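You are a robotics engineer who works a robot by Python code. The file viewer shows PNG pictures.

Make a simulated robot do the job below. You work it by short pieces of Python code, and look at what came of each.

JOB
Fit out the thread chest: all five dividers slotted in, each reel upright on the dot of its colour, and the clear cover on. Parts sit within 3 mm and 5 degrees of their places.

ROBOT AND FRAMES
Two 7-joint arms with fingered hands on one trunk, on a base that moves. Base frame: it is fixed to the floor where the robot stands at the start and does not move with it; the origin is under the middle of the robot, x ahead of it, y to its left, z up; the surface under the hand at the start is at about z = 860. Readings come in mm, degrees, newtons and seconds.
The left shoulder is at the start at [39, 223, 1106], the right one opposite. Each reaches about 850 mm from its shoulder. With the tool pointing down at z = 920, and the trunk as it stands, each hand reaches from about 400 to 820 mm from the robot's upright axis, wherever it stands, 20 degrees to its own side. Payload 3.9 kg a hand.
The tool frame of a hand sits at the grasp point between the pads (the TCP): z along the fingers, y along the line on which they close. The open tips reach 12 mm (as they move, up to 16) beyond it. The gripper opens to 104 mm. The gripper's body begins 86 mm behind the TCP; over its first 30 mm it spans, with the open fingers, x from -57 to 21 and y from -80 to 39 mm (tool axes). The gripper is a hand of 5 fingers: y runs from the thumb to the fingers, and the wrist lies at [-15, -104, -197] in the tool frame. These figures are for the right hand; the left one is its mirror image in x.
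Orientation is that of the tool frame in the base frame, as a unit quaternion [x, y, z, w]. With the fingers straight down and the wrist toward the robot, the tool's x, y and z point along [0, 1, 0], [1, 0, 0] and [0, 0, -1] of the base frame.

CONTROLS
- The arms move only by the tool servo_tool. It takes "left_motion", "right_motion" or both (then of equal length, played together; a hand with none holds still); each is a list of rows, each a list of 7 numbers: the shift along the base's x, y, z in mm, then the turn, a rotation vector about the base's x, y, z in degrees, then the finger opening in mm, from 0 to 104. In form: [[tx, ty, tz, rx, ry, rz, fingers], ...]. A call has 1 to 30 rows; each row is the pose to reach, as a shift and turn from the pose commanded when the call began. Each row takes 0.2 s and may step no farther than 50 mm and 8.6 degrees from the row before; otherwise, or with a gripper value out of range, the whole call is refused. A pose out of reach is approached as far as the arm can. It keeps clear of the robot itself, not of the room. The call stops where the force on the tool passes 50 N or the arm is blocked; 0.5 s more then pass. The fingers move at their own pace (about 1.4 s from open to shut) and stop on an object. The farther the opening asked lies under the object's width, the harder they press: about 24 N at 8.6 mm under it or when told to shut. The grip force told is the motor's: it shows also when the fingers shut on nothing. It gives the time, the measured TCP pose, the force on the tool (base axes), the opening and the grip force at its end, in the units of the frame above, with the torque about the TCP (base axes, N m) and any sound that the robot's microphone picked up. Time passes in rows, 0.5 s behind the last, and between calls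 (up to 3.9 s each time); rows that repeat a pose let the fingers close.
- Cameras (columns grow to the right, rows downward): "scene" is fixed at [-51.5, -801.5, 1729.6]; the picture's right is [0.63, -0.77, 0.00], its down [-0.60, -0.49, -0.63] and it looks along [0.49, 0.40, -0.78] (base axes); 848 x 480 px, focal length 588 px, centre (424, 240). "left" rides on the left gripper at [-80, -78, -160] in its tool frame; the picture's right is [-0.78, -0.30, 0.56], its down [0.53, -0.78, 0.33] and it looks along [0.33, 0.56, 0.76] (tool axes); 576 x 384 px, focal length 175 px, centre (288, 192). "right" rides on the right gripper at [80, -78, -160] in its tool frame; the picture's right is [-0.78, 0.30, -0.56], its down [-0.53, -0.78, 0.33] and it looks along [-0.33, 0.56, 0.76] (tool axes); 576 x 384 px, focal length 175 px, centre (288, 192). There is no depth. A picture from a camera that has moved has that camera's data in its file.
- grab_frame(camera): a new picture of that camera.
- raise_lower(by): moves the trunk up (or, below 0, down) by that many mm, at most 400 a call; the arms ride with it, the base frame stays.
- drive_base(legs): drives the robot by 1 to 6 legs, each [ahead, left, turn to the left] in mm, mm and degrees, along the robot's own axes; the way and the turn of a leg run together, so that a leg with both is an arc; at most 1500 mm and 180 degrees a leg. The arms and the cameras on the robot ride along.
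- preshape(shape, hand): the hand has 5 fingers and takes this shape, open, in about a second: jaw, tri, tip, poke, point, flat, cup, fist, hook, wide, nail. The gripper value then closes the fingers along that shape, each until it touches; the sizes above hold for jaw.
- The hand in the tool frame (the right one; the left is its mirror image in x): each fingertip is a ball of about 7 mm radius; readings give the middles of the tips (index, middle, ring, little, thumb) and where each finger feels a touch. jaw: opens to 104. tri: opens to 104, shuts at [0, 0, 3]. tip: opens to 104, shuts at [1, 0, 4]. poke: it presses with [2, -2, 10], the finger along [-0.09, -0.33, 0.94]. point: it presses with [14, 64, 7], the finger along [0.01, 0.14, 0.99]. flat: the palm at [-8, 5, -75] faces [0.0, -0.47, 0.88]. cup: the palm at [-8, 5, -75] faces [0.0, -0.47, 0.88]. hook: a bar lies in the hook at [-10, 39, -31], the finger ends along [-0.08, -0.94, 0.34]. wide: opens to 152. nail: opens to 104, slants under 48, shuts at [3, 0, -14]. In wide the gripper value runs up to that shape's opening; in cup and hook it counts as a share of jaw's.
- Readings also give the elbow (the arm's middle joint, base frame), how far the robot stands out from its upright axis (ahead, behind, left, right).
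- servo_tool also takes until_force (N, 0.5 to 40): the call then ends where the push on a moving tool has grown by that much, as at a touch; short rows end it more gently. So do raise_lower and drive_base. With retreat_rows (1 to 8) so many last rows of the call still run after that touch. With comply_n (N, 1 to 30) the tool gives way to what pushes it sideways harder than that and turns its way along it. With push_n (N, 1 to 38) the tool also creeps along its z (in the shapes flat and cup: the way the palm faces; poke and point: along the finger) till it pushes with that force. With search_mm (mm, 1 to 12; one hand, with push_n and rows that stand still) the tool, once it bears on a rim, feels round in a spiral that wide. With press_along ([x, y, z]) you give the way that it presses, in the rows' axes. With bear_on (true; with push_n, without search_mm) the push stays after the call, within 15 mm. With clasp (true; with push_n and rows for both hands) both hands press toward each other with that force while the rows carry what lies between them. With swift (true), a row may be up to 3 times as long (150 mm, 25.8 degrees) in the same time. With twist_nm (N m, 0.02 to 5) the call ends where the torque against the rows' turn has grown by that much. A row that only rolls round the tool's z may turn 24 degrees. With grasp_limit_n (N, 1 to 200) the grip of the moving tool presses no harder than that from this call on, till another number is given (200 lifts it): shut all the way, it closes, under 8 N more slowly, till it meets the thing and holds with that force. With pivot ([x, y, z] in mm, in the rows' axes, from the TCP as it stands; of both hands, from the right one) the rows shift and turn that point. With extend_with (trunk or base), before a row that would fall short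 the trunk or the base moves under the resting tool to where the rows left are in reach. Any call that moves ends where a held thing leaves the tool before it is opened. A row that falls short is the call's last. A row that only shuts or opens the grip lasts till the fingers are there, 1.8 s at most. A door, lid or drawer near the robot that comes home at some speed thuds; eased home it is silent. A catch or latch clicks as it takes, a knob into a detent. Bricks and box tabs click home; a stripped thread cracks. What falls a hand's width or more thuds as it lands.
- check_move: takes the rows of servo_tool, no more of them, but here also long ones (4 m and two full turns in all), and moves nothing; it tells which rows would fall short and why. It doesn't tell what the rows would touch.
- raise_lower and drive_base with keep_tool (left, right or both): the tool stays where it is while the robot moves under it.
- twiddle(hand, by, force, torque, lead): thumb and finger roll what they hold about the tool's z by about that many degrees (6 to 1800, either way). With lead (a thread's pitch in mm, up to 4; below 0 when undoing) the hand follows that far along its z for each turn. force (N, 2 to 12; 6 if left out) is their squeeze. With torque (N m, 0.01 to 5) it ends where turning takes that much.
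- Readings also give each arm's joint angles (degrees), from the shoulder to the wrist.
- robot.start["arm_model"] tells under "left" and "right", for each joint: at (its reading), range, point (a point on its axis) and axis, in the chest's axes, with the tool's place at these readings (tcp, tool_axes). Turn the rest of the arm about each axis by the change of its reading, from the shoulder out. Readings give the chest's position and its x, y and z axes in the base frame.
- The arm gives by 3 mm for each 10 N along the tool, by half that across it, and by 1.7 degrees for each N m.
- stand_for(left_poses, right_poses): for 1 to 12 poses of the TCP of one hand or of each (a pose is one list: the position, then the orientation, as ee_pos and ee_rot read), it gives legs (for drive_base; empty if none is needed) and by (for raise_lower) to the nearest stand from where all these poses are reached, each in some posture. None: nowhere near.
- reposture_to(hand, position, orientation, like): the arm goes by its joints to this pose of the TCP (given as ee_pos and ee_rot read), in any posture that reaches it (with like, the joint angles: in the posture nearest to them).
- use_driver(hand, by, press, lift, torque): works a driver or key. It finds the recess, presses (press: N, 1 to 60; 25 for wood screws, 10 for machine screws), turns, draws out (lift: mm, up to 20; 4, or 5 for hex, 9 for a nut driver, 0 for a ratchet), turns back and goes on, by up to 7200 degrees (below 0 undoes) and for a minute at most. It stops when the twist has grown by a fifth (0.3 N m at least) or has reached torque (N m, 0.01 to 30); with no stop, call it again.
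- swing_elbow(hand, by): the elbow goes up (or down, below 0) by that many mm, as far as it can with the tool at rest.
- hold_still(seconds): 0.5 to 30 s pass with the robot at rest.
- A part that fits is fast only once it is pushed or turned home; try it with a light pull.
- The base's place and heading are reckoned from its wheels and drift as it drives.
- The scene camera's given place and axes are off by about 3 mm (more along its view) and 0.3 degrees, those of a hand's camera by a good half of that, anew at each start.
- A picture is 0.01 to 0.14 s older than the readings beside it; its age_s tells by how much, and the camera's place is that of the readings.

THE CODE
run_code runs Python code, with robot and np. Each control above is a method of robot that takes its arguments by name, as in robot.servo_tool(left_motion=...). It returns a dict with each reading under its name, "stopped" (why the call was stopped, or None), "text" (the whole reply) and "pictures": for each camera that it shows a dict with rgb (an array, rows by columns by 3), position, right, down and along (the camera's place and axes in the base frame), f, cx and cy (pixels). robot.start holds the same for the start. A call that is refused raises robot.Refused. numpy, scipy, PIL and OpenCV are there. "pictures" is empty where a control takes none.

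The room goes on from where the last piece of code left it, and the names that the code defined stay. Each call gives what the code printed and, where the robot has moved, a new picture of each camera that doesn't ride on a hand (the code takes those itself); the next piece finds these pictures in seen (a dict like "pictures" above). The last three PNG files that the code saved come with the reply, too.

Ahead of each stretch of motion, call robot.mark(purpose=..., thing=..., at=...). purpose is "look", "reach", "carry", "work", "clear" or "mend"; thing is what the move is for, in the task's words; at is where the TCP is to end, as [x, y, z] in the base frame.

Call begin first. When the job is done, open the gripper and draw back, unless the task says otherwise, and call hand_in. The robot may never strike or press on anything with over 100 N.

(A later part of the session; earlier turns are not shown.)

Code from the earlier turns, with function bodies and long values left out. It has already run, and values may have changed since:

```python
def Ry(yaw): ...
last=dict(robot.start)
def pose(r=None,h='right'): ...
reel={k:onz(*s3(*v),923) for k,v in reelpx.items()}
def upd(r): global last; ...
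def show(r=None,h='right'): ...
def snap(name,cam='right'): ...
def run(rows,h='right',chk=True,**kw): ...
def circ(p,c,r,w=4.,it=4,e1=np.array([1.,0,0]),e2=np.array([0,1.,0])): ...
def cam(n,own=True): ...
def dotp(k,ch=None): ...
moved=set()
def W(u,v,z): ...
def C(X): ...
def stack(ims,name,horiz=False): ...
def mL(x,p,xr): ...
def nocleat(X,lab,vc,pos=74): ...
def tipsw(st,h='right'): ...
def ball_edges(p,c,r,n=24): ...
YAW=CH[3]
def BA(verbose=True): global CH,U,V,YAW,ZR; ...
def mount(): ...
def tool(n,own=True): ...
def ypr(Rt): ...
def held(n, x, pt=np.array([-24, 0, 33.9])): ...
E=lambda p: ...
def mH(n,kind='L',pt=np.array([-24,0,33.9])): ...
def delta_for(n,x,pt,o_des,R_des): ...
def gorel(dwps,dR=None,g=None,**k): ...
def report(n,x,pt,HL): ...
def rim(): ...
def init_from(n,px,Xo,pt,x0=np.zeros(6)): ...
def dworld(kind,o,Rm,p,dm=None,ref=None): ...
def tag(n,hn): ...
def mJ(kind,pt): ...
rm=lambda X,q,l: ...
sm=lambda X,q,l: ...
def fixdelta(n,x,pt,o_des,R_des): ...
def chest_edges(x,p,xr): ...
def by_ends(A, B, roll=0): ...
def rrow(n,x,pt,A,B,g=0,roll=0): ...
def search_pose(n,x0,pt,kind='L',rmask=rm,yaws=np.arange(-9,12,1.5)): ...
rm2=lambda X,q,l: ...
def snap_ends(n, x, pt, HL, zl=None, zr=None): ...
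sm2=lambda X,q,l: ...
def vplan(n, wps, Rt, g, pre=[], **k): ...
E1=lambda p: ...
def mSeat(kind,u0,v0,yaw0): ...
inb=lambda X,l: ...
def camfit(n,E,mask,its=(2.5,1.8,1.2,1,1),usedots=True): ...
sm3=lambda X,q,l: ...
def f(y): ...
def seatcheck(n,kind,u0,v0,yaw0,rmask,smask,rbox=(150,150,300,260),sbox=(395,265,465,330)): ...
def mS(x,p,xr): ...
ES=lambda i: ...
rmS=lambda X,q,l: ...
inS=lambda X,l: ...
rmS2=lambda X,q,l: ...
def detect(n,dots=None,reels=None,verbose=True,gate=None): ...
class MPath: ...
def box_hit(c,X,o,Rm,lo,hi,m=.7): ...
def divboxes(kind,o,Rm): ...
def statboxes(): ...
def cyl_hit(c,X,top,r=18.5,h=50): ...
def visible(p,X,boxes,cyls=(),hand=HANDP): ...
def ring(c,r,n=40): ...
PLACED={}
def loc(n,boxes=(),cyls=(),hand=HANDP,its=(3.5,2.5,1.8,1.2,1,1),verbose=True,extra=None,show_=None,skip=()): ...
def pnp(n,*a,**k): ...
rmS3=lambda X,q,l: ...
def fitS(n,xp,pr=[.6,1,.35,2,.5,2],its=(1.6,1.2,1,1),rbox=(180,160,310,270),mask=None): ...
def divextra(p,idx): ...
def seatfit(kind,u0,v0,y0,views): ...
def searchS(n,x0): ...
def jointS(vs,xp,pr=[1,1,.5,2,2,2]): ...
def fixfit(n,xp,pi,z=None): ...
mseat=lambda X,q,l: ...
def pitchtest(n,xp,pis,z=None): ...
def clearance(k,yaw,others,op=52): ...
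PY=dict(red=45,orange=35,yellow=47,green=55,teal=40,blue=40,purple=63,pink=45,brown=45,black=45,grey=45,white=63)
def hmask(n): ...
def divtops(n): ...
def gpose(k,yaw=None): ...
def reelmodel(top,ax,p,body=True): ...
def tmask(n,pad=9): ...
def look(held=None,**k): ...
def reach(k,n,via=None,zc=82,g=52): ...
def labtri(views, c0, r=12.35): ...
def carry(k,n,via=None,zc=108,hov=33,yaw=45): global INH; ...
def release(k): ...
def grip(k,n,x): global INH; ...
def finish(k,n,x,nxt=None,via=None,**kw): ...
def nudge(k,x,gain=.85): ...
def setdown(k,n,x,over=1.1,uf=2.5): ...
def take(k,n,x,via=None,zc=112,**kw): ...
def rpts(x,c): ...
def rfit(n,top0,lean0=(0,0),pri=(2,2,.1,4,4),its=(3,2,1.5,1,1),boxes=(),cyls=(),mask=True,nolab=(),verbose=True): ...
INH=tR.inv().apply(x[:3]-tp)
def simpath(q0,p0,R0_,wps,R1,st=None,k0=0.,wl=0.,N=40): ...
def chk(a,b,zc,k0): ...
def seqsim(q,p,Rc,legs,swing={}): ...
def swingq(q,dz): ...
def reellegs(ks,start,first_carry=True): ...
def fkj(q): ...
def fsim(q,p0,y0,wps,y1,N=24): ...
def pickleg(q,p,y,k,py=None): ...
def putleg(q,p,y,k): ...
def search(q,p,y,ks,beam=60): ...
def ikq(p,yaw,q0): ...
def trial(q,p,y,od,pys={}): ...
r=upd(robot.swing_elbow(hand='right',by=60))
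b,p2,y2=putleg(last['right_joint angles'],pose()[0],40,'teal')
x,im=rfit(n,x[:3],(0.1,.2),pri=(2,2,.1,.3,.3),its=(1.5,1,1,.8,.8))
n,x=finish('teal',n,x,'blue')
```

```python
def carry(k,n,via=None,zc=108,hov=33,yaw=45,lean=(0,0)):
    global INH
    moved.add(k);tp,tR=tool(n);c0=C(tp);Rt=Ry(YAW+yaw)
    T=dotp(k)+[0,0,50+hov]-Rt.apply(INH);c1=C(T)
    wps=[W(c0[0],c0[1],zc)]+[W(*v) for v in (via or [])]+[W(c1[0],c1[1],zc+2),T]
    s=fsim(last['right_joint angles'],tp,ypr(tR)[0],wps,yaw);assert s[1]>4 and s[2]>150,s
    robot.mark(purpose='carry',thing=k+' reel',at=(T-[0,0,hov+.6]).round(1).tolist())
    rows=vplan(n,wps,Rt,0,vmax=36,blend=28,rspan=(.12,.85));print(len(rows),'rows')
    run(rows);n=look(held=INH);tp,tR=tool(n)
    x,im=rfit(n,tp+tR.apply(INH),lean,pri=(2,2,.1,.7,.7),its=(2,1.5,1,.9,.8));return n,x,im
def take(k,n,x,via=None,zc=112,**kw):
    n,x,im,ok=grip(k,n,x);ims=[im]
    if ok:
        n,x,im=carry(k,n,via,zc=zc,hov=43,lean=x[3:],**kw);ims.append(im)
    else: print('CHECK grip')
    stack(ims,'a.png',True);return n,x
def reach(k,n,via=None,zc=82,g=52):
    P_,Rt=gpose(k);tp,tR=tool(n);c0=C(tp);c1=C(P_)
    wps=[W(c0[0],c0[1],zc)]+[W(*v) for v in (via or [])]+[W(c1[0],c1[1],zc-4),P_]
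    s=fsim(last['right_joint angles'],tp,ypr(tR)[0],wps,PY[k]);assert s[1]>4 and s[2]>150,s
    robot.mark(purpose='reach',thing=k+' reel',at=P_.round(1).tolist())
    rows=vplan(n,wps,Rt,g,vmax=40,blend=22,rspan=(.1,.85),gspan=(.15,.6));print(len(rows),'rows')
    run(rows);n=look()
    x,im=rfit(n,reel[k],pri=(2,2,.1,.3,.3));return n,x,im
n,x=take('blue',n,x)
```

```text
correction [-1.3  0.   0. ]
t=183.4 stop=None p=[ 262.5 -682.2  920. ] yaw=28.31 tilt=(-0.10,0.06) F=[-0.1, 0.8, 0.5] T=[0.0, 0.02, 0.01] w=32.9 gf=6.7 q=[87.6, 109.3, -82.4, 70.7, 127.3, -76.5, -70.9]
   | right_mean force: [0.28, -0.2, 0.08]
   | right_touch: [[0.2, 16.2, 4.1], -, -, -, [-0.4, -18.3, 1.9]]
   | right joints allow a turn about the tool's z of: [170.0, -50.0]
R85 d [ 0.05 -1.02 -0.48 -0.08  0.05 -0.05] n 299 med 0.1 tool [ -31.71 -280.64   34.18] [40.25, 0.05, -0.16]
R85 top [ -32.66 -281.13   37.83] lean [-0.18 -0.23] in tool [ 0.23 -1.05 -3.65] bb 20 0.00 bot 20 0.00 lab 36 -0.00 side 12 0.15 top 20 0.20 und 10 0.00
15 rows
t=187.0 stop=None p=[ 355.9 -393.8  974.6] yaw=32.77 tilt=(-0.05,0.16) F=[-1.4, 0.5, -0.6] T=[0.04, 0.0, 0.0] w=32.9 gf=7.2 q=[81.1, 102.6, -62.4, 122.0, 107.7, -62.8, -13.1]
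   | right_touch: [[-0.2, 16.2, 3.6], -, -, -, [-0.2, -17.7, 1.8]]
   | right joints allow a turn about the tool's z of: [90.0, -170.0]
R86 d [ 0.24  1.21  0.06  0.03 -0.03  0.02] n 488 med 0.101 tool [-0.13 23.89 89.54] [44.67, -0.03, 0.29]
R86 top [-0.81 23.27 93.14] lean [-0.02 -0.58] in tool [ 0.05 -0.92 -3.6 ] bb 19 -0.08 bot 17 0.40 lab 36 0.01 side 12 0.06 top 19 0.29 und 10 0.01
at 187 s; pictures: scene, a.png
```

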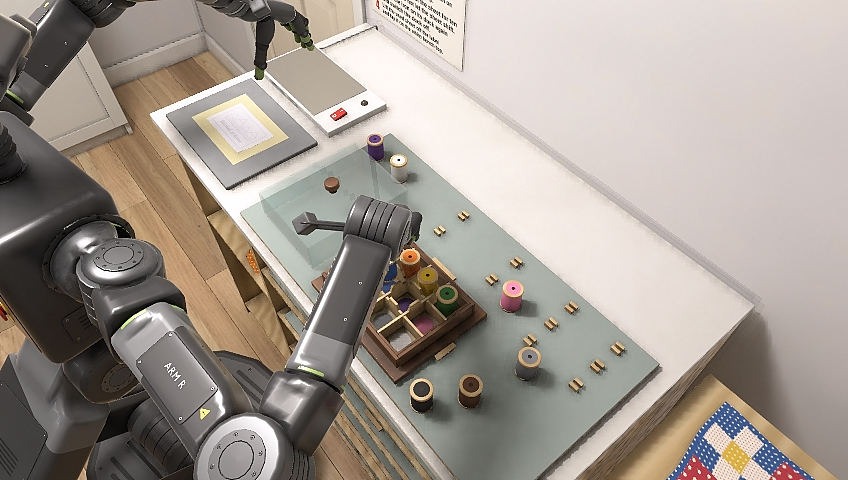

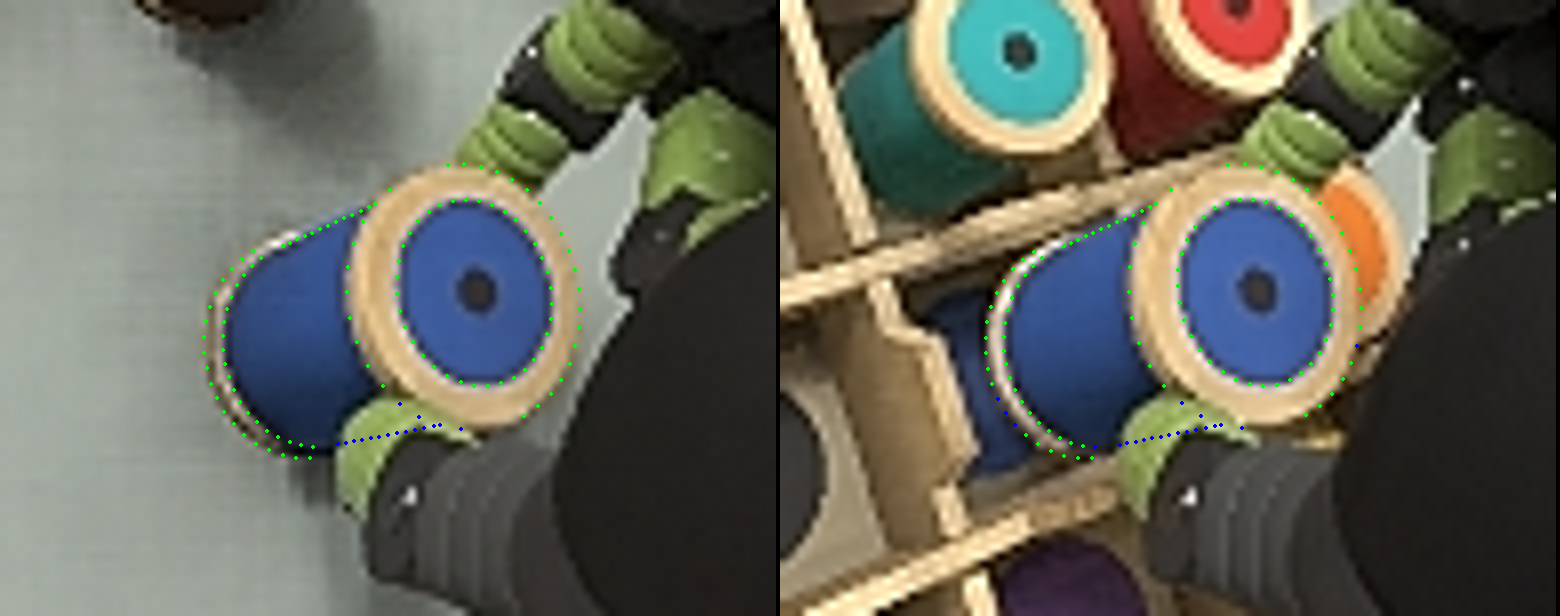

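```python
n,x=finish('blue',n,x,'purple',zc=90);print(C(np.array(last['right_elbow'])))
```

```text
t=188.4 stop=None p=[ 358.9 -391.3  934.8] yaw=32.77 tilt=(-0.05,0.16) F=[0.1, -0.4, -0.4] T=[0.01, -0.01, -0.03] w=32.8 gf=6.3 q=[82.9, 102.8, -72.5, 123.0, 103.8, -56.2, -14.6]
   | right_touch: [[0.0, 15.8, 4.5], -, -, -, [0.3, -17.9, 2.0]]
   | right joints allow a turn about the tool's z of: [100.0, -180.0]
R87 d [ 0.38  0.14 -0.02  0.01 -0.06 -0.01] n 463 med 0.103 tool [ 1.63 24.22 50.07] [44.69, -0.06, 0.35]
R87 top [ 1.19 23.61 53.71] lean [ 0.   -0.64] in tool [-0.1  -0.73 -3.65] bb 2 -0.50 bot 3 0.20 lab 36 -0.00 side 11 0.30 top 19 0.10 und 10 0.00
shift [-1.   0.3] 4.314209779396265
t=189.9 stop=None p=[ 357.4 -391.6  931.3] yaw=32.77 tilt=(0.01,0.26) F=[-1.1, 0.3, 0.9] T=[0.01, 0.01, -0.01] w=32.8 gf=7.3 q=[82.4, 103.1, -73.1, 123.2, 103.4, -55.2, -14.7]
   | right_touch: [[0.1, 16.4, 4.3], -, -, -, [0.4, -18.3, 1.8]]
   | right joints allow a turn about the tool's z of: [100.0, -180.0]
R88 d [ 0.17  1.94 -0.15  0.03 -0.12 -0.06] n 456 med 0.103 tool [ 0.77 24.46 45.34] [44.69, -0.07, 0.37]
R88 top [ 0.19 23.83 49.38] lean [ 0.26 -1.09] in tool [-0.02 -0.84 -4.04] bb 2 0.22 bot 1 0.11 lab 36 -0.00 side 12 0.05 top 19 0.10 und 10 -0.00
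t=191.4 stop=None p=[ 357.3 -391.8  931.1] yaw=32.77 tilt=(0.01,0.26) F=[-0.4, -0.1, -0.4] T=[0.01, 0.04, 0.01] w=45.8 gf=0.0 q=[82.4, 103.1, -73.1, 123.2, 103.4, -55.2, -14.7]
   | right_mean force: [-0.01, -0.16, 0.27]
   | right joints allow a turn about the tool's z of: [100.0, -180.0]
R89 d [ 0.23  1.93 -0.13  0.03 -0.13 -0.05] n 449 med 0.102 tool [ 0.78 24.23 45.09] [44.67, -0.1, 0.38]
R89 top [ 0.15 23.78 49.38] lean [ 0.18 -0.62] in tool [ 0.14 -0.75 -4.29] bb 2 0.01 bot 2 0.36 lab 36 -0.00 side 21 0.19 top 19 0.19 und 12 0.01
blue off dot [ 0.2 -0.2]
15 rows
t=194.8 stop=None p=[ 598.3 -142.3  919.5] yaw=51.21 tilt=(0.14,-0.29) F=[0.0, 0.4, 0.4] T=[-0.02, -0.01, -0.01] w=50.8 gf=0.0 q=[85.8, 38.3, -70.3, 81.7, 86.4, -65.5, -11.1]
   | right joints allow a turn about the tool's z of: [100.0, -70.0]
R90 d [ 0.23  0.05  0.04 -0.01  0.03 -0.01] n 17 med 0.093 tool [184.86 317.8   34.57] [63.27, 0.08, -0.17]
R90 top [184.73 315.67  37.83] lean [ 0.05 -0.1 ] in tool [-0.85 -1.97 -3.26] bb 20 0.00 bot 20 0.10 lab 36 0.00 side 24 -0.11 top 19 0.29 und 13 0.01
[-46.9  -4.3 175.8]
at 195 s; pictures: scene, a.png
```

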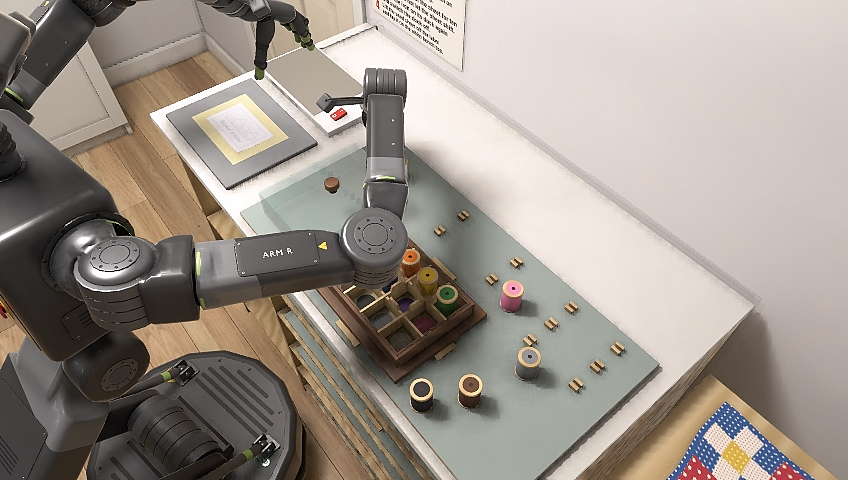

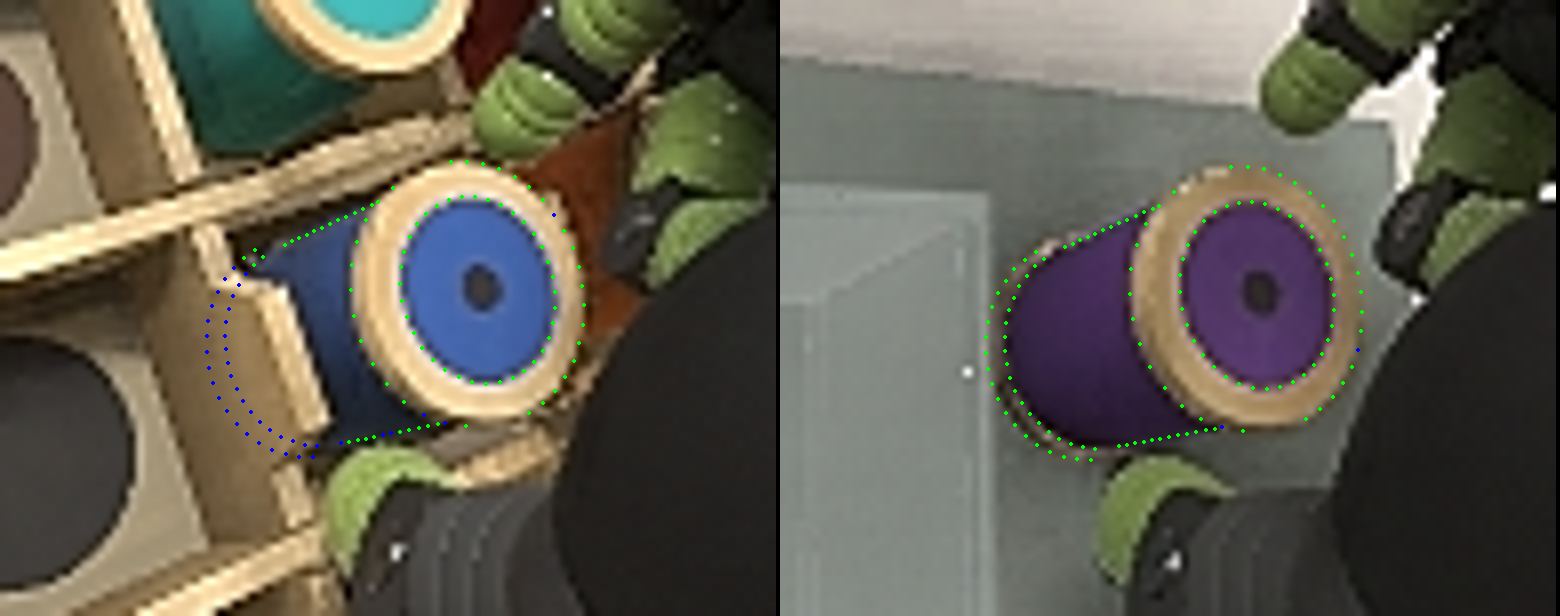

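```python
def grip(k,n,x):
    global INH
    tp,tR=tool(n);it=tR.inv().apply(x[:3]-tp);e=it-(np.array([0,-.4,0])+[0,0,-4.3])
    e=np.where(np.abs(e)>[.7,1.,1.3],e,0);d=tR.apply(e);print('correction',e)
    rows=([[*d,0,0,0,46]] if np.any(e) else [])+[[*d,0,0,0,0]]*3
    r=run(rows,grasp_limit_n=7)
    n=look(skip=() if k in('purple','white') else (k,));x,im=rfit(n,reel[k],pri=(2,2,.1,2,2));tp,tR=tool(n);INH=tR.inv().apply(x[:3]-tp)
    ok=25<last['right_gripper_width']<36 and last['right_grip_force']>5.5 and np.hypot(*x[3:])<3
    return n,x,im,ok
n,x=take('purple',n,x,zc=116);print(C(np.array(last['right_elbow'])))
```

```text
correction [-0.9 -1.6  0. ]
t=196.7 stop=None p=[ 597.4 -143.6  918.8] yaw=51.21 tilt=(0.14,-0.29) F=[-0.1, -0.2, -0.5] T=[-0.02, 0.01, 0.02] w=31.7 gf=6.2 q=[85.7, 38.6, -70.2, 81.9, 86.5, -65.5, -11.3]
   | right_mean force: [0.32, -0.11, 0.03]
   | right_touch: [[-1.2, 17.3, 4.1], -, -, -, [0.6, -18.3, 3.1]]
   | right joints allow a turn about the tool's z of: [100.0, -70.0]
R91 d [ 0.23 -0.31  0.06  0.04  0.03 -0.01] n 3 med 0.163 tool [185.07 315.13  33.51] [63.15, 0.13, -0.07]
R91 top [184.56 314.35  37.82] lean [-0.44 -0.38] in tool [ 0.09 -0.93 -4.3 ] bb 19 0.09 bot 19 -0.00 lab 36 0.00 side 12 0.15 top 18 0.35 und 10 0.05
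18 rows
t=200.7 stop=None p=[ 345.6 -437.7  973.9] yaw=33.18 tilt=(0.05,-0.16) F=[0.5, 0.4, -0.5] T=[0.03, 0.01, 0.01] w=31.7 gf=6.9 q=[85.5, 106.2, -67.6, 116.1, 112.2, -65.4, -24.0]
   | right_touch: [[-1.1, 16.8, 4.4], -, -, -, [1.1, -18.4, 3.6]]
   | right joints allow a turn about the tool's z of: [100.0, -90.0]
R92 d [-0.49  1.21 -0.04  0.17  0.12 -0.04] n 496 med 0.102 tool [ -1.67 -24.32  88.75] [45.13, 0.24, -0.15]
R92 top [ -2.27 -24.9   92.97] lean [-0.57 -0.16] in tool [-0.   -0.83 -4.22] bb 20 -0.00 bot 19 0.20 lab 36 0.10 side 11 0.10 top 17 0.40 und 10 0.10
[-347.6 -206.6  234.4]
at 201 s; pictures: scene, a.png
```

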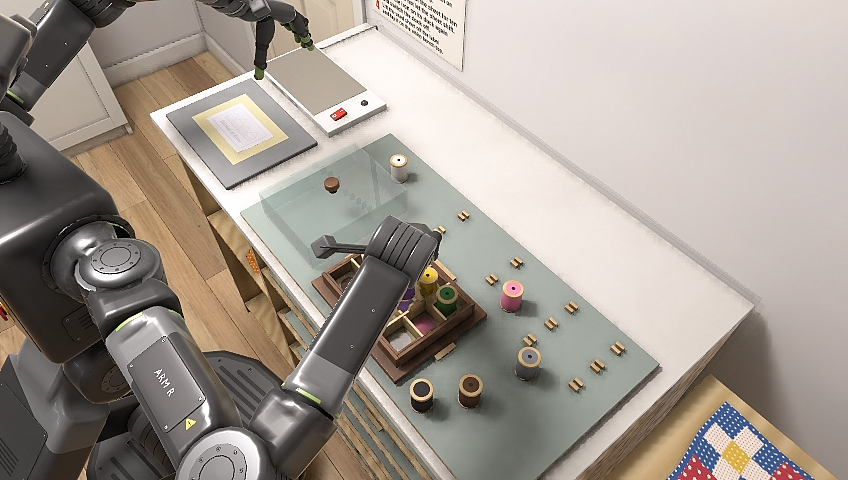

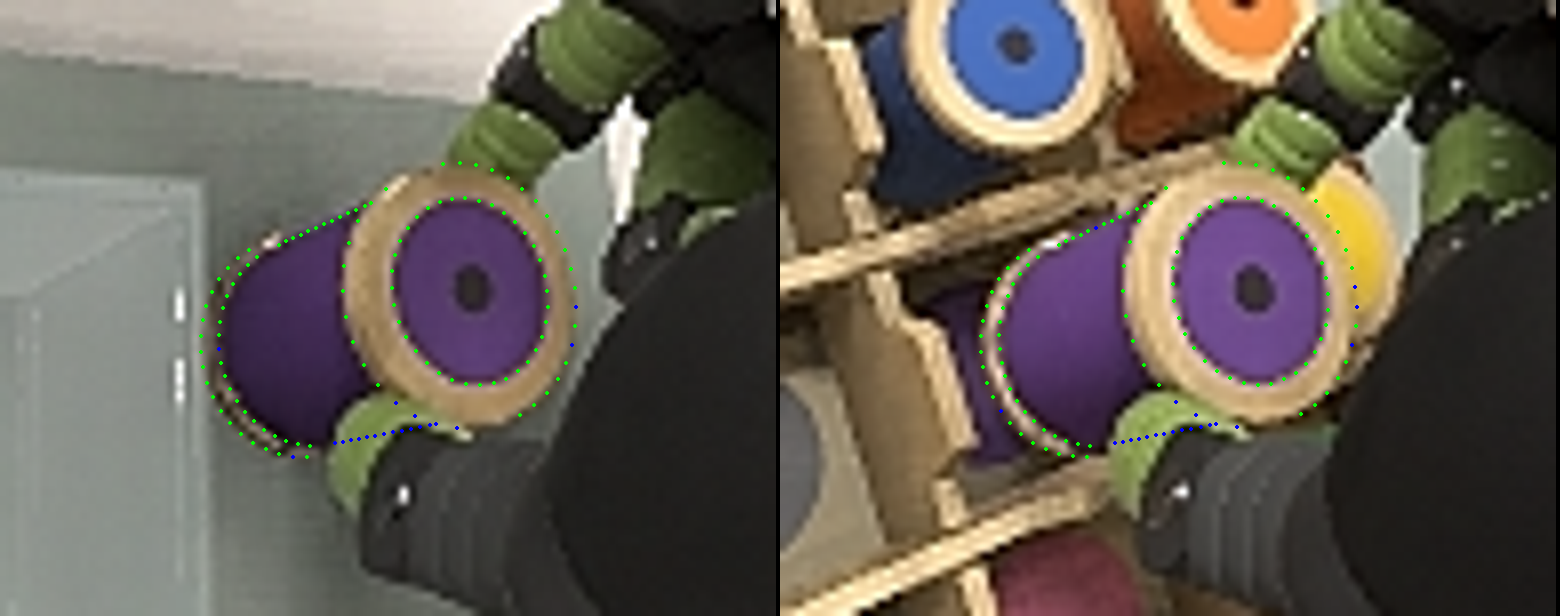

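```python
n,x=finish('purple',n,x,'pink');print(C(np.array(last['right_elbow'])))
```

```text
t=202.0 stop=None p=[ 349.9 -438.3  935.2] yaw=33.03 tilt=(0.09,-0.31) F=[-0.3, 0.6, -0.3] T=[0.0, 0.0, 0.02] w=31.6 gf=6.5 q=[82.7, 106.5, -72.8, 116.9, 110.5, -58.1, -26.3]
   | right_touch: [[-1.3, 16.5, 4.4], -, -, -, [1.1, -17.8, 3.4]]
   | right joints allow a turn about the tool's z of: [110.0, -100.0]
R93 d [-1.01  1.78 -0.2   0.03  0.01  0.03] n 455 med 0.102 tool [  2.31 -23.21  50.49] [45.06, 0.23, -0.14]
R93 top [  1.65 -23.75  54.75] lean [-0.5  -0.23] in tool [ 0.07 -0.84 -4.26] bb 4 -0.35 bot 4 0.23 lab 36 0.08 side 11 0.32 top 18 0.31 und 10 0.09
shift [-1.8  0.1] 5.348466138204344
t=203.8 stop=stopped in row 5 (right hand): the force on the tool changed by as much as was asked; the commanded pose now lies on the row's line, as far along as the tool got p=[ 348.4 -439.5  930.8] yaw=33.03 tilt=(0.15,-0.21) F=[0.7, 0.4, 1.2] T=[0.05, 0.0, -0.01] w=32.0 gf=6.4 q=[82.3, 107.1, -73.6, 117.3, 110.5, -57.0, -26.8]
   | right_touch: [[-0.4, 16.9, 4.4], -, -, -, [0.2, -17.9, 1.7]]
   | right joints allow a turn about the tool's z of: [110.0, -100.0]
   | stopped in row 5 (right hand): the force on the tool changed by as much as was asked; the commanded pose now lies on the row's line, as far along as the tool got
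R94 d [-0.38  2.2  -0.67  0.11  0.05 -0.01] n 435 med 0.105 tool [  0.02 -23.49  45.57] [45.08, 0.24, -0.11]
R94 top [  0.5  -24.4   49.38] lean [ 0.16 -0.85] in tool [-1.   -0.31 -3.8 ] bb 2 0.42 bot 2 0.27 lab 36 -0.00 side 13 0.12 top 14 0.20 und 10 0.01
t=205.3 stop=None p=[ 348.3 -439.8  930.5] yaw=33.03 tilt=(0.09,-0.31) F=[0.7, -0.3, -0.2] T=[0.02, 0.0, -0.01] w=46.0 gf=0.1 q=[82.3, 107.1, -73.6, 117.3, 110.5, -57.0, -26.9]
   | right_mean force: [0.11, 0.06, 0.52]
   | right joints allow a turn about the tool's z of: [110.0, -100.0]
R95 d [-0.46  2.17 -0.78  0.11  0.06 -0.03] n 427 med 0.102 tool [ -0.06 -23.83  45.31] [45.07, 0.23, -0.14]
R95 top [  0.23 -24.66  49.42] lean [ 0.13 -0.51] in tool [-0.81 -0.37 -4.11] bb 2 0.30 bot 2 -0.05 lab 36 -0.01 side 19 0.24 top 15 0.11 und 12 -0.02
purple off dot [ 0.2 -0.7]
9 rows
t=207.7 stop=None p=[ 468.2 -571.3  919.3] yaw=33.28 tilt=(-0.52,-0.24) F=[-0.7, -0.6, -0.9] T=[0.0, 0.0, -0.01] w=50.2 gf=0.0 q=[78.6, 82.5, -65.1, 69.4, 112.5, -71.5, -50.1]
   | right joints allow a turn about the tool's z of: [210.0, -50.0]
R96 d [ 0.52  1.   -0.13 -0.12  0.02  0.03] n 314 med 0.195 tool [ 145.51 -128.21   33.2 ] [45.06, -0.46, -0.28]
R96 top [ 144.98 -128.17   37.86] lean [-0.28 -0.16] in tool [ 0.41 -0.39 -4.65] bb 20 0.10 bot 19 -0.00 lab 36 -0.11 side 24 0.25 top 17 0.42 und 12 -0.03
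[-218.2 -178.   201.8]
at 208 s; pictures: scene, a.png
```

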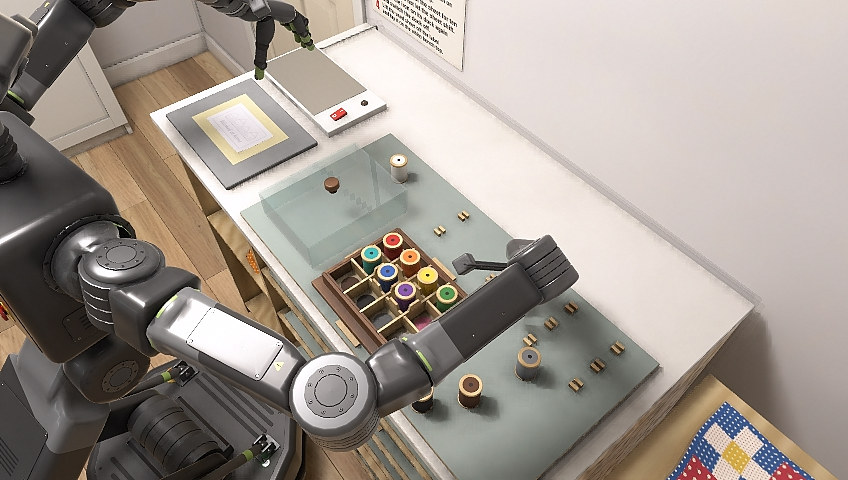

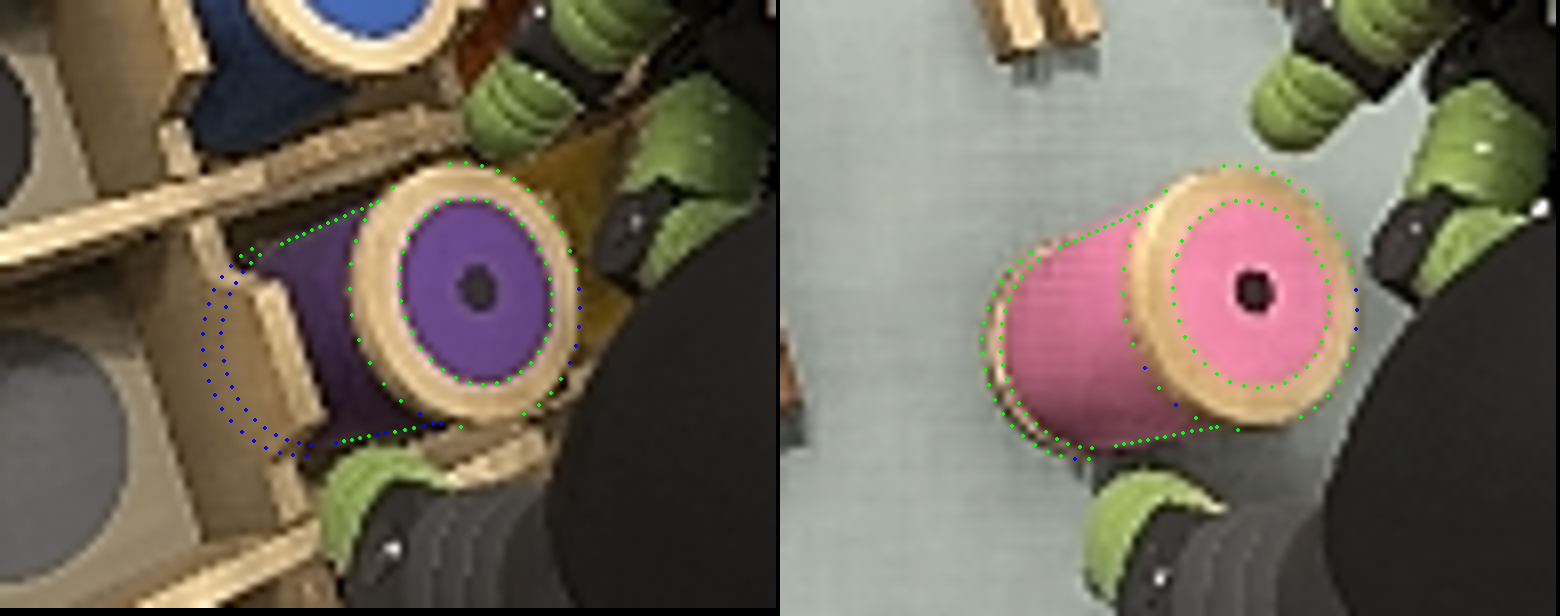

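```python
n,x=take('pink',n,x)
```

```text
correction [0. 0. 0.]
t=209.8 stop=None p=[ 467.9 -571.3  919.7] yaw=33.13 tilt=(-0.47,-0.14) F=[-0.7, 0.0, -0.5] T=[-0.01, 0.02, 0.0] w=30.6 gf=6.9 q=[78.6, 82.5, -65.1, 69.4, 112.5, -71.6, -50.0]
   | right_mean force: [-0.01, -0.04, 0.16]
   | right_touch: [[0.4, 15.9, 4.2], -, -, -, [-0.5, -18.1, 3.0]]
   | right joints allow a turn about the tool's z of: [210.0, -50.0]
R97 d [ 0.55  1.16 -0.05 -0.1   0.03  0.05] n 316 med 0.198 tool [ 145.25 -128.39   33.67] [45.04, -0.42, -0.29]
R97 top [ 144.27 -129.16   37.86] lean [-0.64 -0.97] in tool [ 0.15 -1.27 -4.18] bb 20 0.13 bot 20 -0.16 lab 36 -0.12 side 12 0.27 top 19 0.38 und 10 0.05
10 rows
t=212.2 stop=None p=[ 339.3 -483.8  973.9] yaw=33.13 tilt=(0.05,0.10) F=[-0.2, 0.1, -0.2] T=[0.01, 0.03, -0.01] w=30.4 gf=6.9 q=[84.4, 107.9, -67.4, 108.3, 116.9, -68.0, -33.7]
   | right_touch: [[-0.1, 16.1, 3.9], -, -, -, [0.6, -17.7, 3.0]]
   | right joints allow a turn about the tool's z of: [110.0, -80.0]
R98 d [-0.01  0.3  -0.4   0.12  0.01 -0.01] n 567 med 0.101 tool [  2.79 -70.9   88.89] [45.03, 0.03, 0.19]
R98 top [  1.94 -71.83  93.05] lean [-2.01 -1.49] in tool [-0.06 -1.25 -4.16] bb 19 -0.02 bot 19 0.29 lab 36 -0.14 side 12 0.22 top 17 0.23 und 9 -0.00
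at 212 s; pictures: scene, a.png
```

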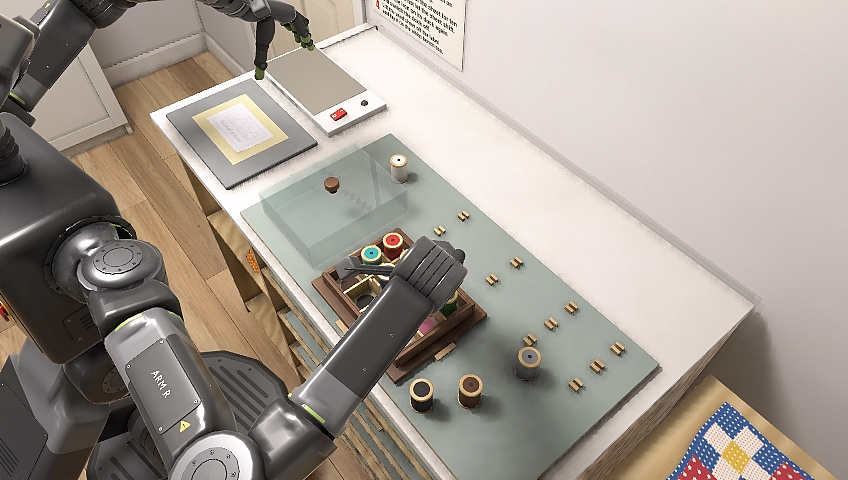

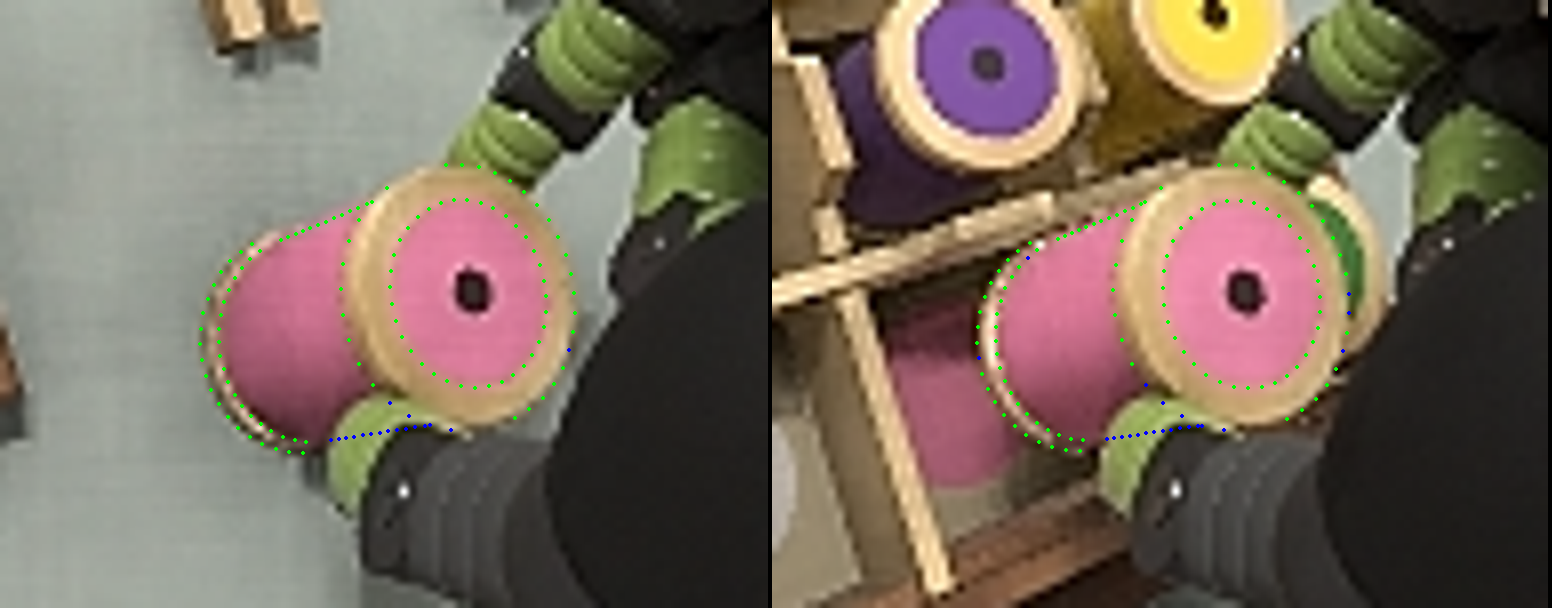

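```python
n,x=finish('pink',n,x,'brown');print(C(np.array(last['right_elbow'])))
```

```text
t=213.5 stop=None p=[ 336.9 -485.4  937.5] yaw=33.13 tilt=(-0.15,0.21) F=[0.6, -0.6, -0.6] T=[-0.03, 0.02, 0.03] w=30.4 gf=7.0 q=[85.3, 109.0, -75.5, 109.6, 116.0, -61.9, -36.9]
   | right_touch: [[-0.9, 16.2, 4.0], -, -, -, [-0.5, -18.1, 2.9]]
   | right joints allow a turn about the tool's z of: [120.0, -90.0]
R99 d [ 0.24 -0.05  0.94 -0.01  0.03 -0.04] n 506 med 0.101 tool [  0.06 -72.2   51.59] [45.11, 0.02, 0.19]
R99 top [ -0.73 -73.05  55.76] lean [-1.98 -1.55] in tool [-0.04 -1.15 -4.17] bb 10 -0.05 bot 6 0.27 lab 36 -0.08 side 12 0.21 top 17 0.21 und 8 0.27
shift [-0.2  0.3] 6.359344438887206
t=215.2 stop=stopped in row 5 (right hand): the force on the tool changed by as much as was asked; the commanded pose now lies on the row's line, as far along as the tool got p=[ 337.5 -485.3  930.2] yaw=33.03 tilt=(-0.05,0.16) F=[-0.3, -1.0, 0.0] T=[0.0, -0.01, 0.02] w=30.2 gf=6.9 q=[84.9, 109.2, -76.4, 109.9, 115.9, -60.8, -37.3]
   | right_touch: [[0.5, 15.9, 4.2], -, -, -, [0.0, -18.3, 2.7]]
   | right joints allow a turn about the tool's z of: [120.0, -90.0]
   | stopped in row 5 (right hand): the force on the tool changed by as much as was asked; the commanded pose now lies on the row's line, as far along as the tool got
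R100 d [ 0.29  1.02 -0.19 -0.11 -0.05  0.05] n 489 med 0.101 tool [ -0.43 -71.96  45.6 ] [45.08, 0.01, 0.19]
R100 top [ -0.75 -72.92  49.41] lean [-2.99 -2.04] in tool [-0.44 -0.9  -3.81] bb 6 -0.11 bot 2 -0.11 lab 36 -0.11 side 12 0.01 top 15 0.30 und 10 -0.00
t=216.7 stop=None p=[ 337.6 -485.2  930.2] yaw=33.03 tilt=(0.05,0.10) F=[0.0, -0.3, -0.4] T=[0.0, 0.01, 0.01] w=45.9 gf=0.1 q=[84.9, 109.2, -76.4, 109.9, 115.9, -60.7, -37.3]
   | right_mean force: [0.02, 0.15, 0.03]
   | right joints allow a turn about the tool's z of: [120.0, -90.0]
R101 d [ 0.2   1.01 -0.26 -0.11 -0.05  0.05] n 490 med 0.101 tool [ -0.38 -71.77  45.67] [45.1, 0.04, 0.19]
R101 top [ -0.18 -72.32  49.46] lean [ 0.18 -0.27] in tool [-0.52 -0.23 -3.79] bb 4 0.09 bot 2 0.06 lab 36 -0.06 side 24 0.07 top 16 0.10 und 12 -0.25
pink off dot [-0.2 -0.3]
7 rows
t=218.7 stop=None p=[ 286.2 -613.2  917.7] yaw=33.03 tilt=(0.05,0.10) F=[-1.1, 0.6, 0.8] T=[-0.02, 0.0, -0.01] w=50.2 gf=0.0 q=[86.4, 111.5, -81.5, 86.1, 126.4, -71.2, -63.9]
   | right joints allow a turn about the tool's z of: [160.0, -60.0]
R102 d [ 0.71  0.25  0.43  0.06 -0.04  0.09] n 416 med 0.102 tool [ -22.42 -208.37   32.43] [45.09, -0.03, 0.21]
R102 top [ -23.38 -210.92   37.82] lean [-0.25 -0.12] in tool [-1.1  -2.48 -5.39] bb 19 0.02 bot 20 0.05 lab 36 0.09 side 24 0.09 top 14 0.50 und 14 0.00
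[-376.5 -201.8  235.2]
at 219 s; pictures: scene, a.png
```

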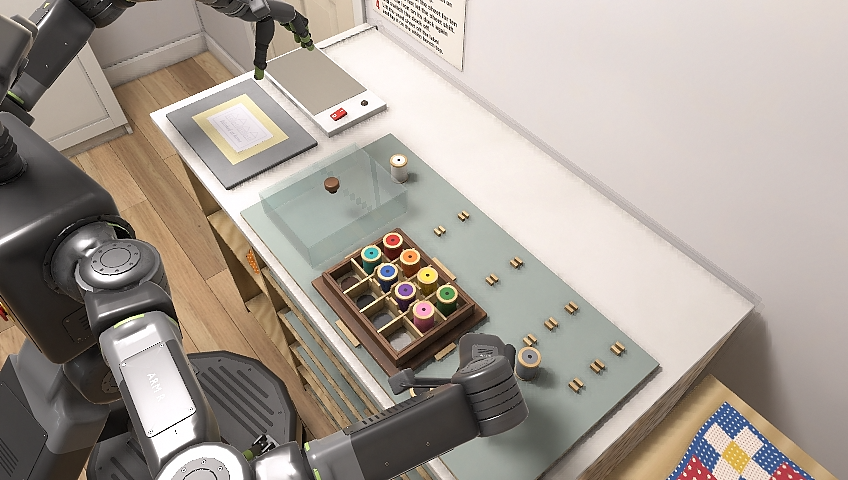

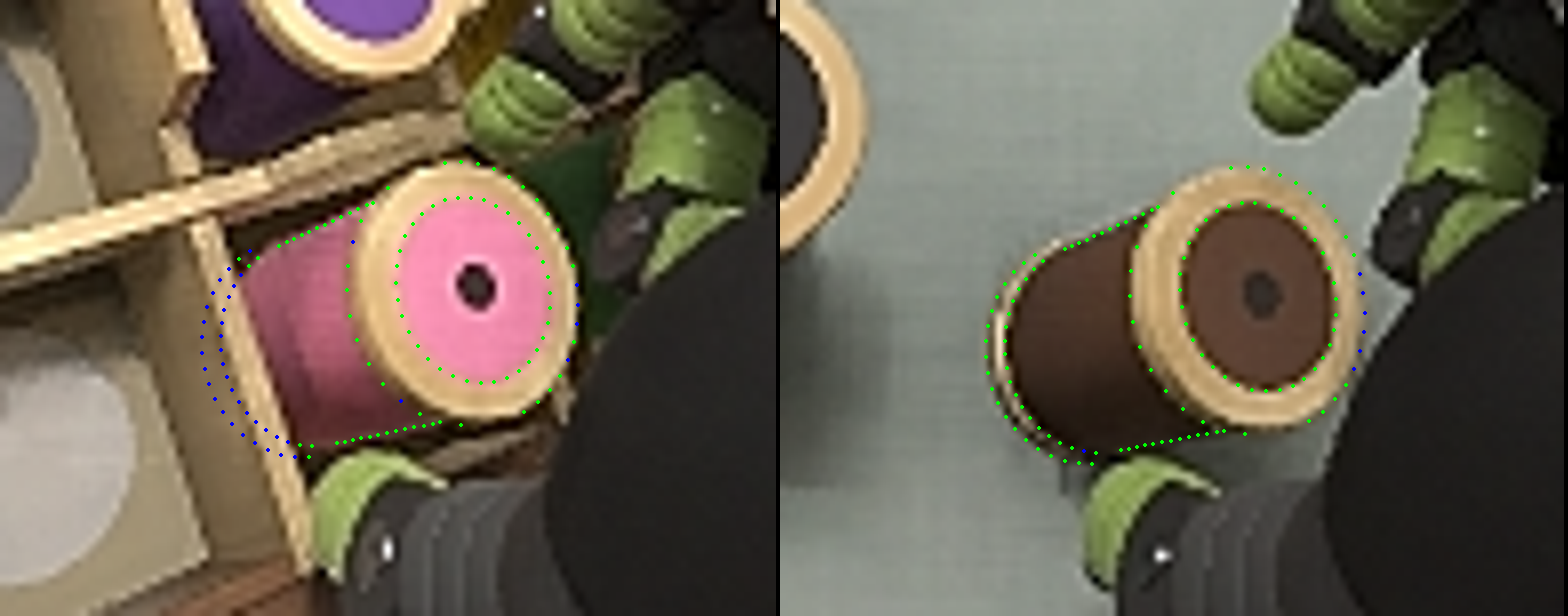

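```python
n,x=take('brown',n,x)
```

```text
correction [-1.1 -2.1  0. ]
t=220.5 stop=None p=[ 285.3 -616.5  918. ] yaw=33.03 tilt=(0.05,0.10) F=[-0.9, -0.2, -0.1] T=[0.03, 0.02, -0.03] w=28.3 gf=6.9 q=[86.4, 111.5, -81.5, 85.7, 126.4, -71.5, -64.3]
   | right_mean force: [-0.13, 0.06, 0.28]
   | right_touch: [[-0.8, 16.6, 4.2], -, -, -, [0.2, -18.8, 3.0]]
   | right joints allow a turn about the tool's z of: [160.0, -60.0]
R103 d [-0.89  1.09  1.95  0.07 -0.05  0.16] n 400 med 0.101 tool [ -22.87 -210.5    32.06] [45.07, -0.01, 0.27]
R103 top [ -23.82 -211.17   37.8 ] lean [-0.35 -0.47] in tool [ 0.22 -1.13 -5.74] bb 20 0.02 bot 20 0.09 lab 36 0.09 side 12 0.09 top 14 0.50 und 10 0.10
14 rows
t=223.8 stop=None p=[ 319.8 -336.2  975.1] yaw=33.03 tilt=(-0.05,-0.10) F=[-0.3, -0.4, -0.1] T=[0.02, 0.0, 0.02] w=28.4 gf=6.8 q=[80.4, 105.6, -58.7, 134.9, 105.4, -61.4, -1.8]
   | right_touch: [[-0.9, 16.3, 4.1], -, -, -, [1.6, -18.1, 3.3]]
   | right joints allow a turn about the tool's z of: [20.0, -190.0]
R104 d [ 1.83  1.58 -0.45  0.3  -0.06  0.03] n 236 med 0.1 tool [-48.35  68.85  90.02] [45.17, -0.07, 0.15]
R104 top [-49.07  67.93  95.67] lean [-0.38 -0.06] in tool [-0.12 -1.15 -5.65] bb 20 -0.06 bot 19 0.39 lab 36 0.10 side 11 -0.00 top 14 0.40 und 10 0.10
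at 224 s; pictures: scene, a.png
```

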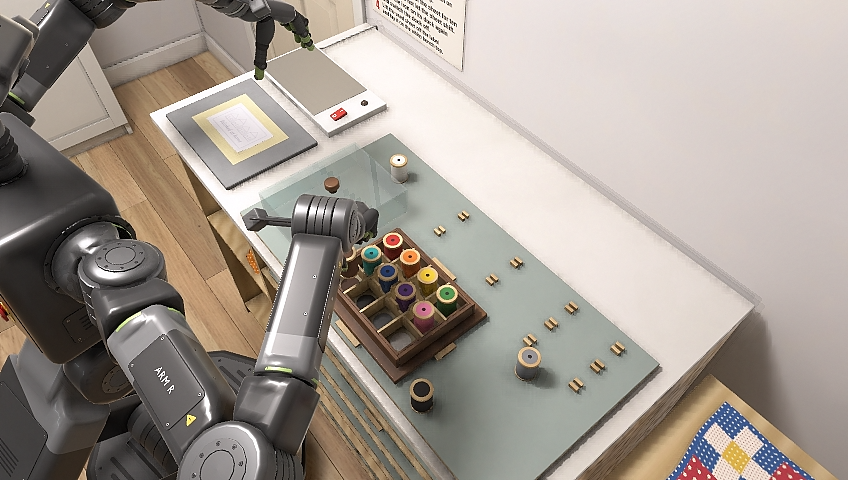

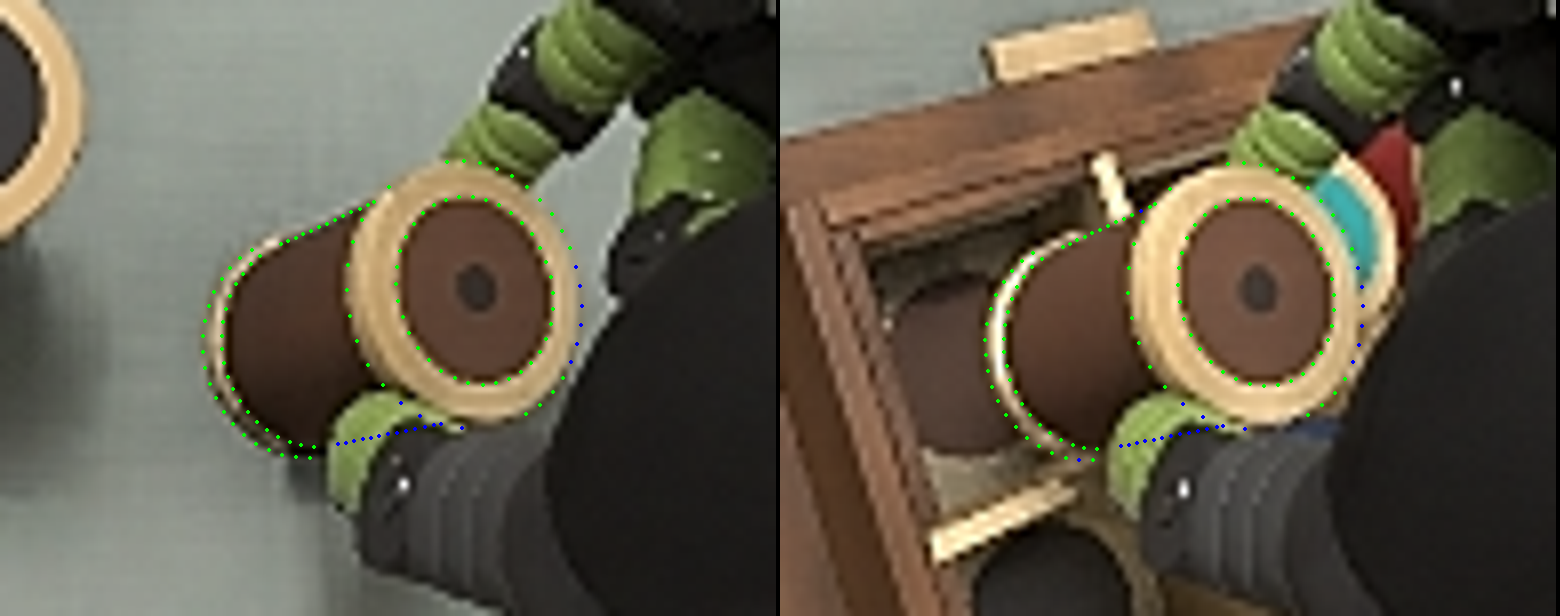

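```python
print(last['text'])
print(C(tool(n,False)[0]),C(pose()[0]),C(tool(n)[0]))
tp,tR=tool(n)
loc(n,hand=hmask(n),cyls=[tp+tR.apply(INH)],extra=divtops(n),show_=(150,130,400,384))
snap('S104','scene')
for k in PLACED:
    o=circ(cam('S104'),PLACED[k],12.35,2.5)
    if o: print(k,(C(o[0])-C(dotp(k)))[:2],(C(PLACED[k])-C(dotp(k)))[:2],round(o[1],2),o[2])
```

```text
clock: 223.8
left_ee_pos: [503.0, -29.8, 1114.4]
left_ee_rot: [0.707, 0.707, 0.0, -0.002]
left_wrist_force: [0.7, 0.5, -0.3]
left_ft_torque: [-0.04, 0.03, 0.0]
left_gripper_width: 103.5
left_grip_force: 0.0
left_shape: jaw
left_fingertips: [[-6.6, 58.1, 2.6], [11.1, 59.0, 3.1], [27.9, 59.4, -0.5], [42.8, 57.5, -18.6], [-0.4, -59.0, 2.5]]
left_joint angles: [115.0, 11.0, -73.9, 88.9, 71.5, -101.5, 73.5]
left_elbow: [347.5, 267.8, 1206.8]
right_ee_pos: [319.8, -336.2, 975.1]
right_ee_rot: [0.477, 0.879, -0.001, 0.0]
right_wrist_force: [-0.3, -0.4, -0.1]
right_ft_torque: [0.02, 0.0, 0.02]
right_gripper_width: 28.4
right_grip_force: 6.8
right_shape: tip
right_fingertips: [[0.7, 21.7, 4.1], [-9.0, -3.2, -58.7], [-26.0, -5.2, -65.4], [-37.6, -5.6, -69.7], [-0.2, -24.1, 3.0]]
right_touch: [[-0.9, 16.3, 4.1], -, -, -, [1.6, -18.1, 3.3]]
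right_joint angles: [80.4, 105.6, -58.7, 134.9, 105.4, -61.4, -1.8]
right_elbow: [-25.8, -543.6, 1125.0]
right joints allow a turn about the tool's z of: [20.0, -190.0]
trunk travel left (down, up): [-218.0, 173.0]
robot x, y, heading: [3.6, 0.7, -0.1]
stands out: [579.0, 408.0, 331.0, 616.0]
chest position: [1.7, -1.6, 1100.7]
chest axes: [[0.9939, 0.0002, -0.1105], [0.0, 1.0, 0.002], [0.1105, -0.002, 0.9939]]
[-49.3  69.9  89.1] [-48.1  70.7  90.2] [-48.3  68.8  90. ]
R104 d [ 1.84  1.53 -0.45  0.29 -0.07  0.03] n 238 med 0.103 tool [-48.34  68.87  90.03] [45.16, -0.08, 0.15]
red [-0.7 -0.1] [-0.7 -0.1] 12.28 72
orange [0.6 0.7] [0.3 0.3] 12.45 72
yellow [-1.2 -0.2] [-1.1 -0.5] 13.1 72
green [ 0.8 -0.3] [ 0.4 -0.5] 12.47 72
teal [1.4 0.1] [ 1.4 -0.2] 12.27 64
blue [0.4 0.2] [ 0.2 -0.2] 12.23 72
purple [ 0.5 -0.4] [ 0.2 -0.7] 12.34 72
pink [ 0.2 -0. ] [-0.2 -0.3] 12.27 72
at 224 s; pictures: c.png
```

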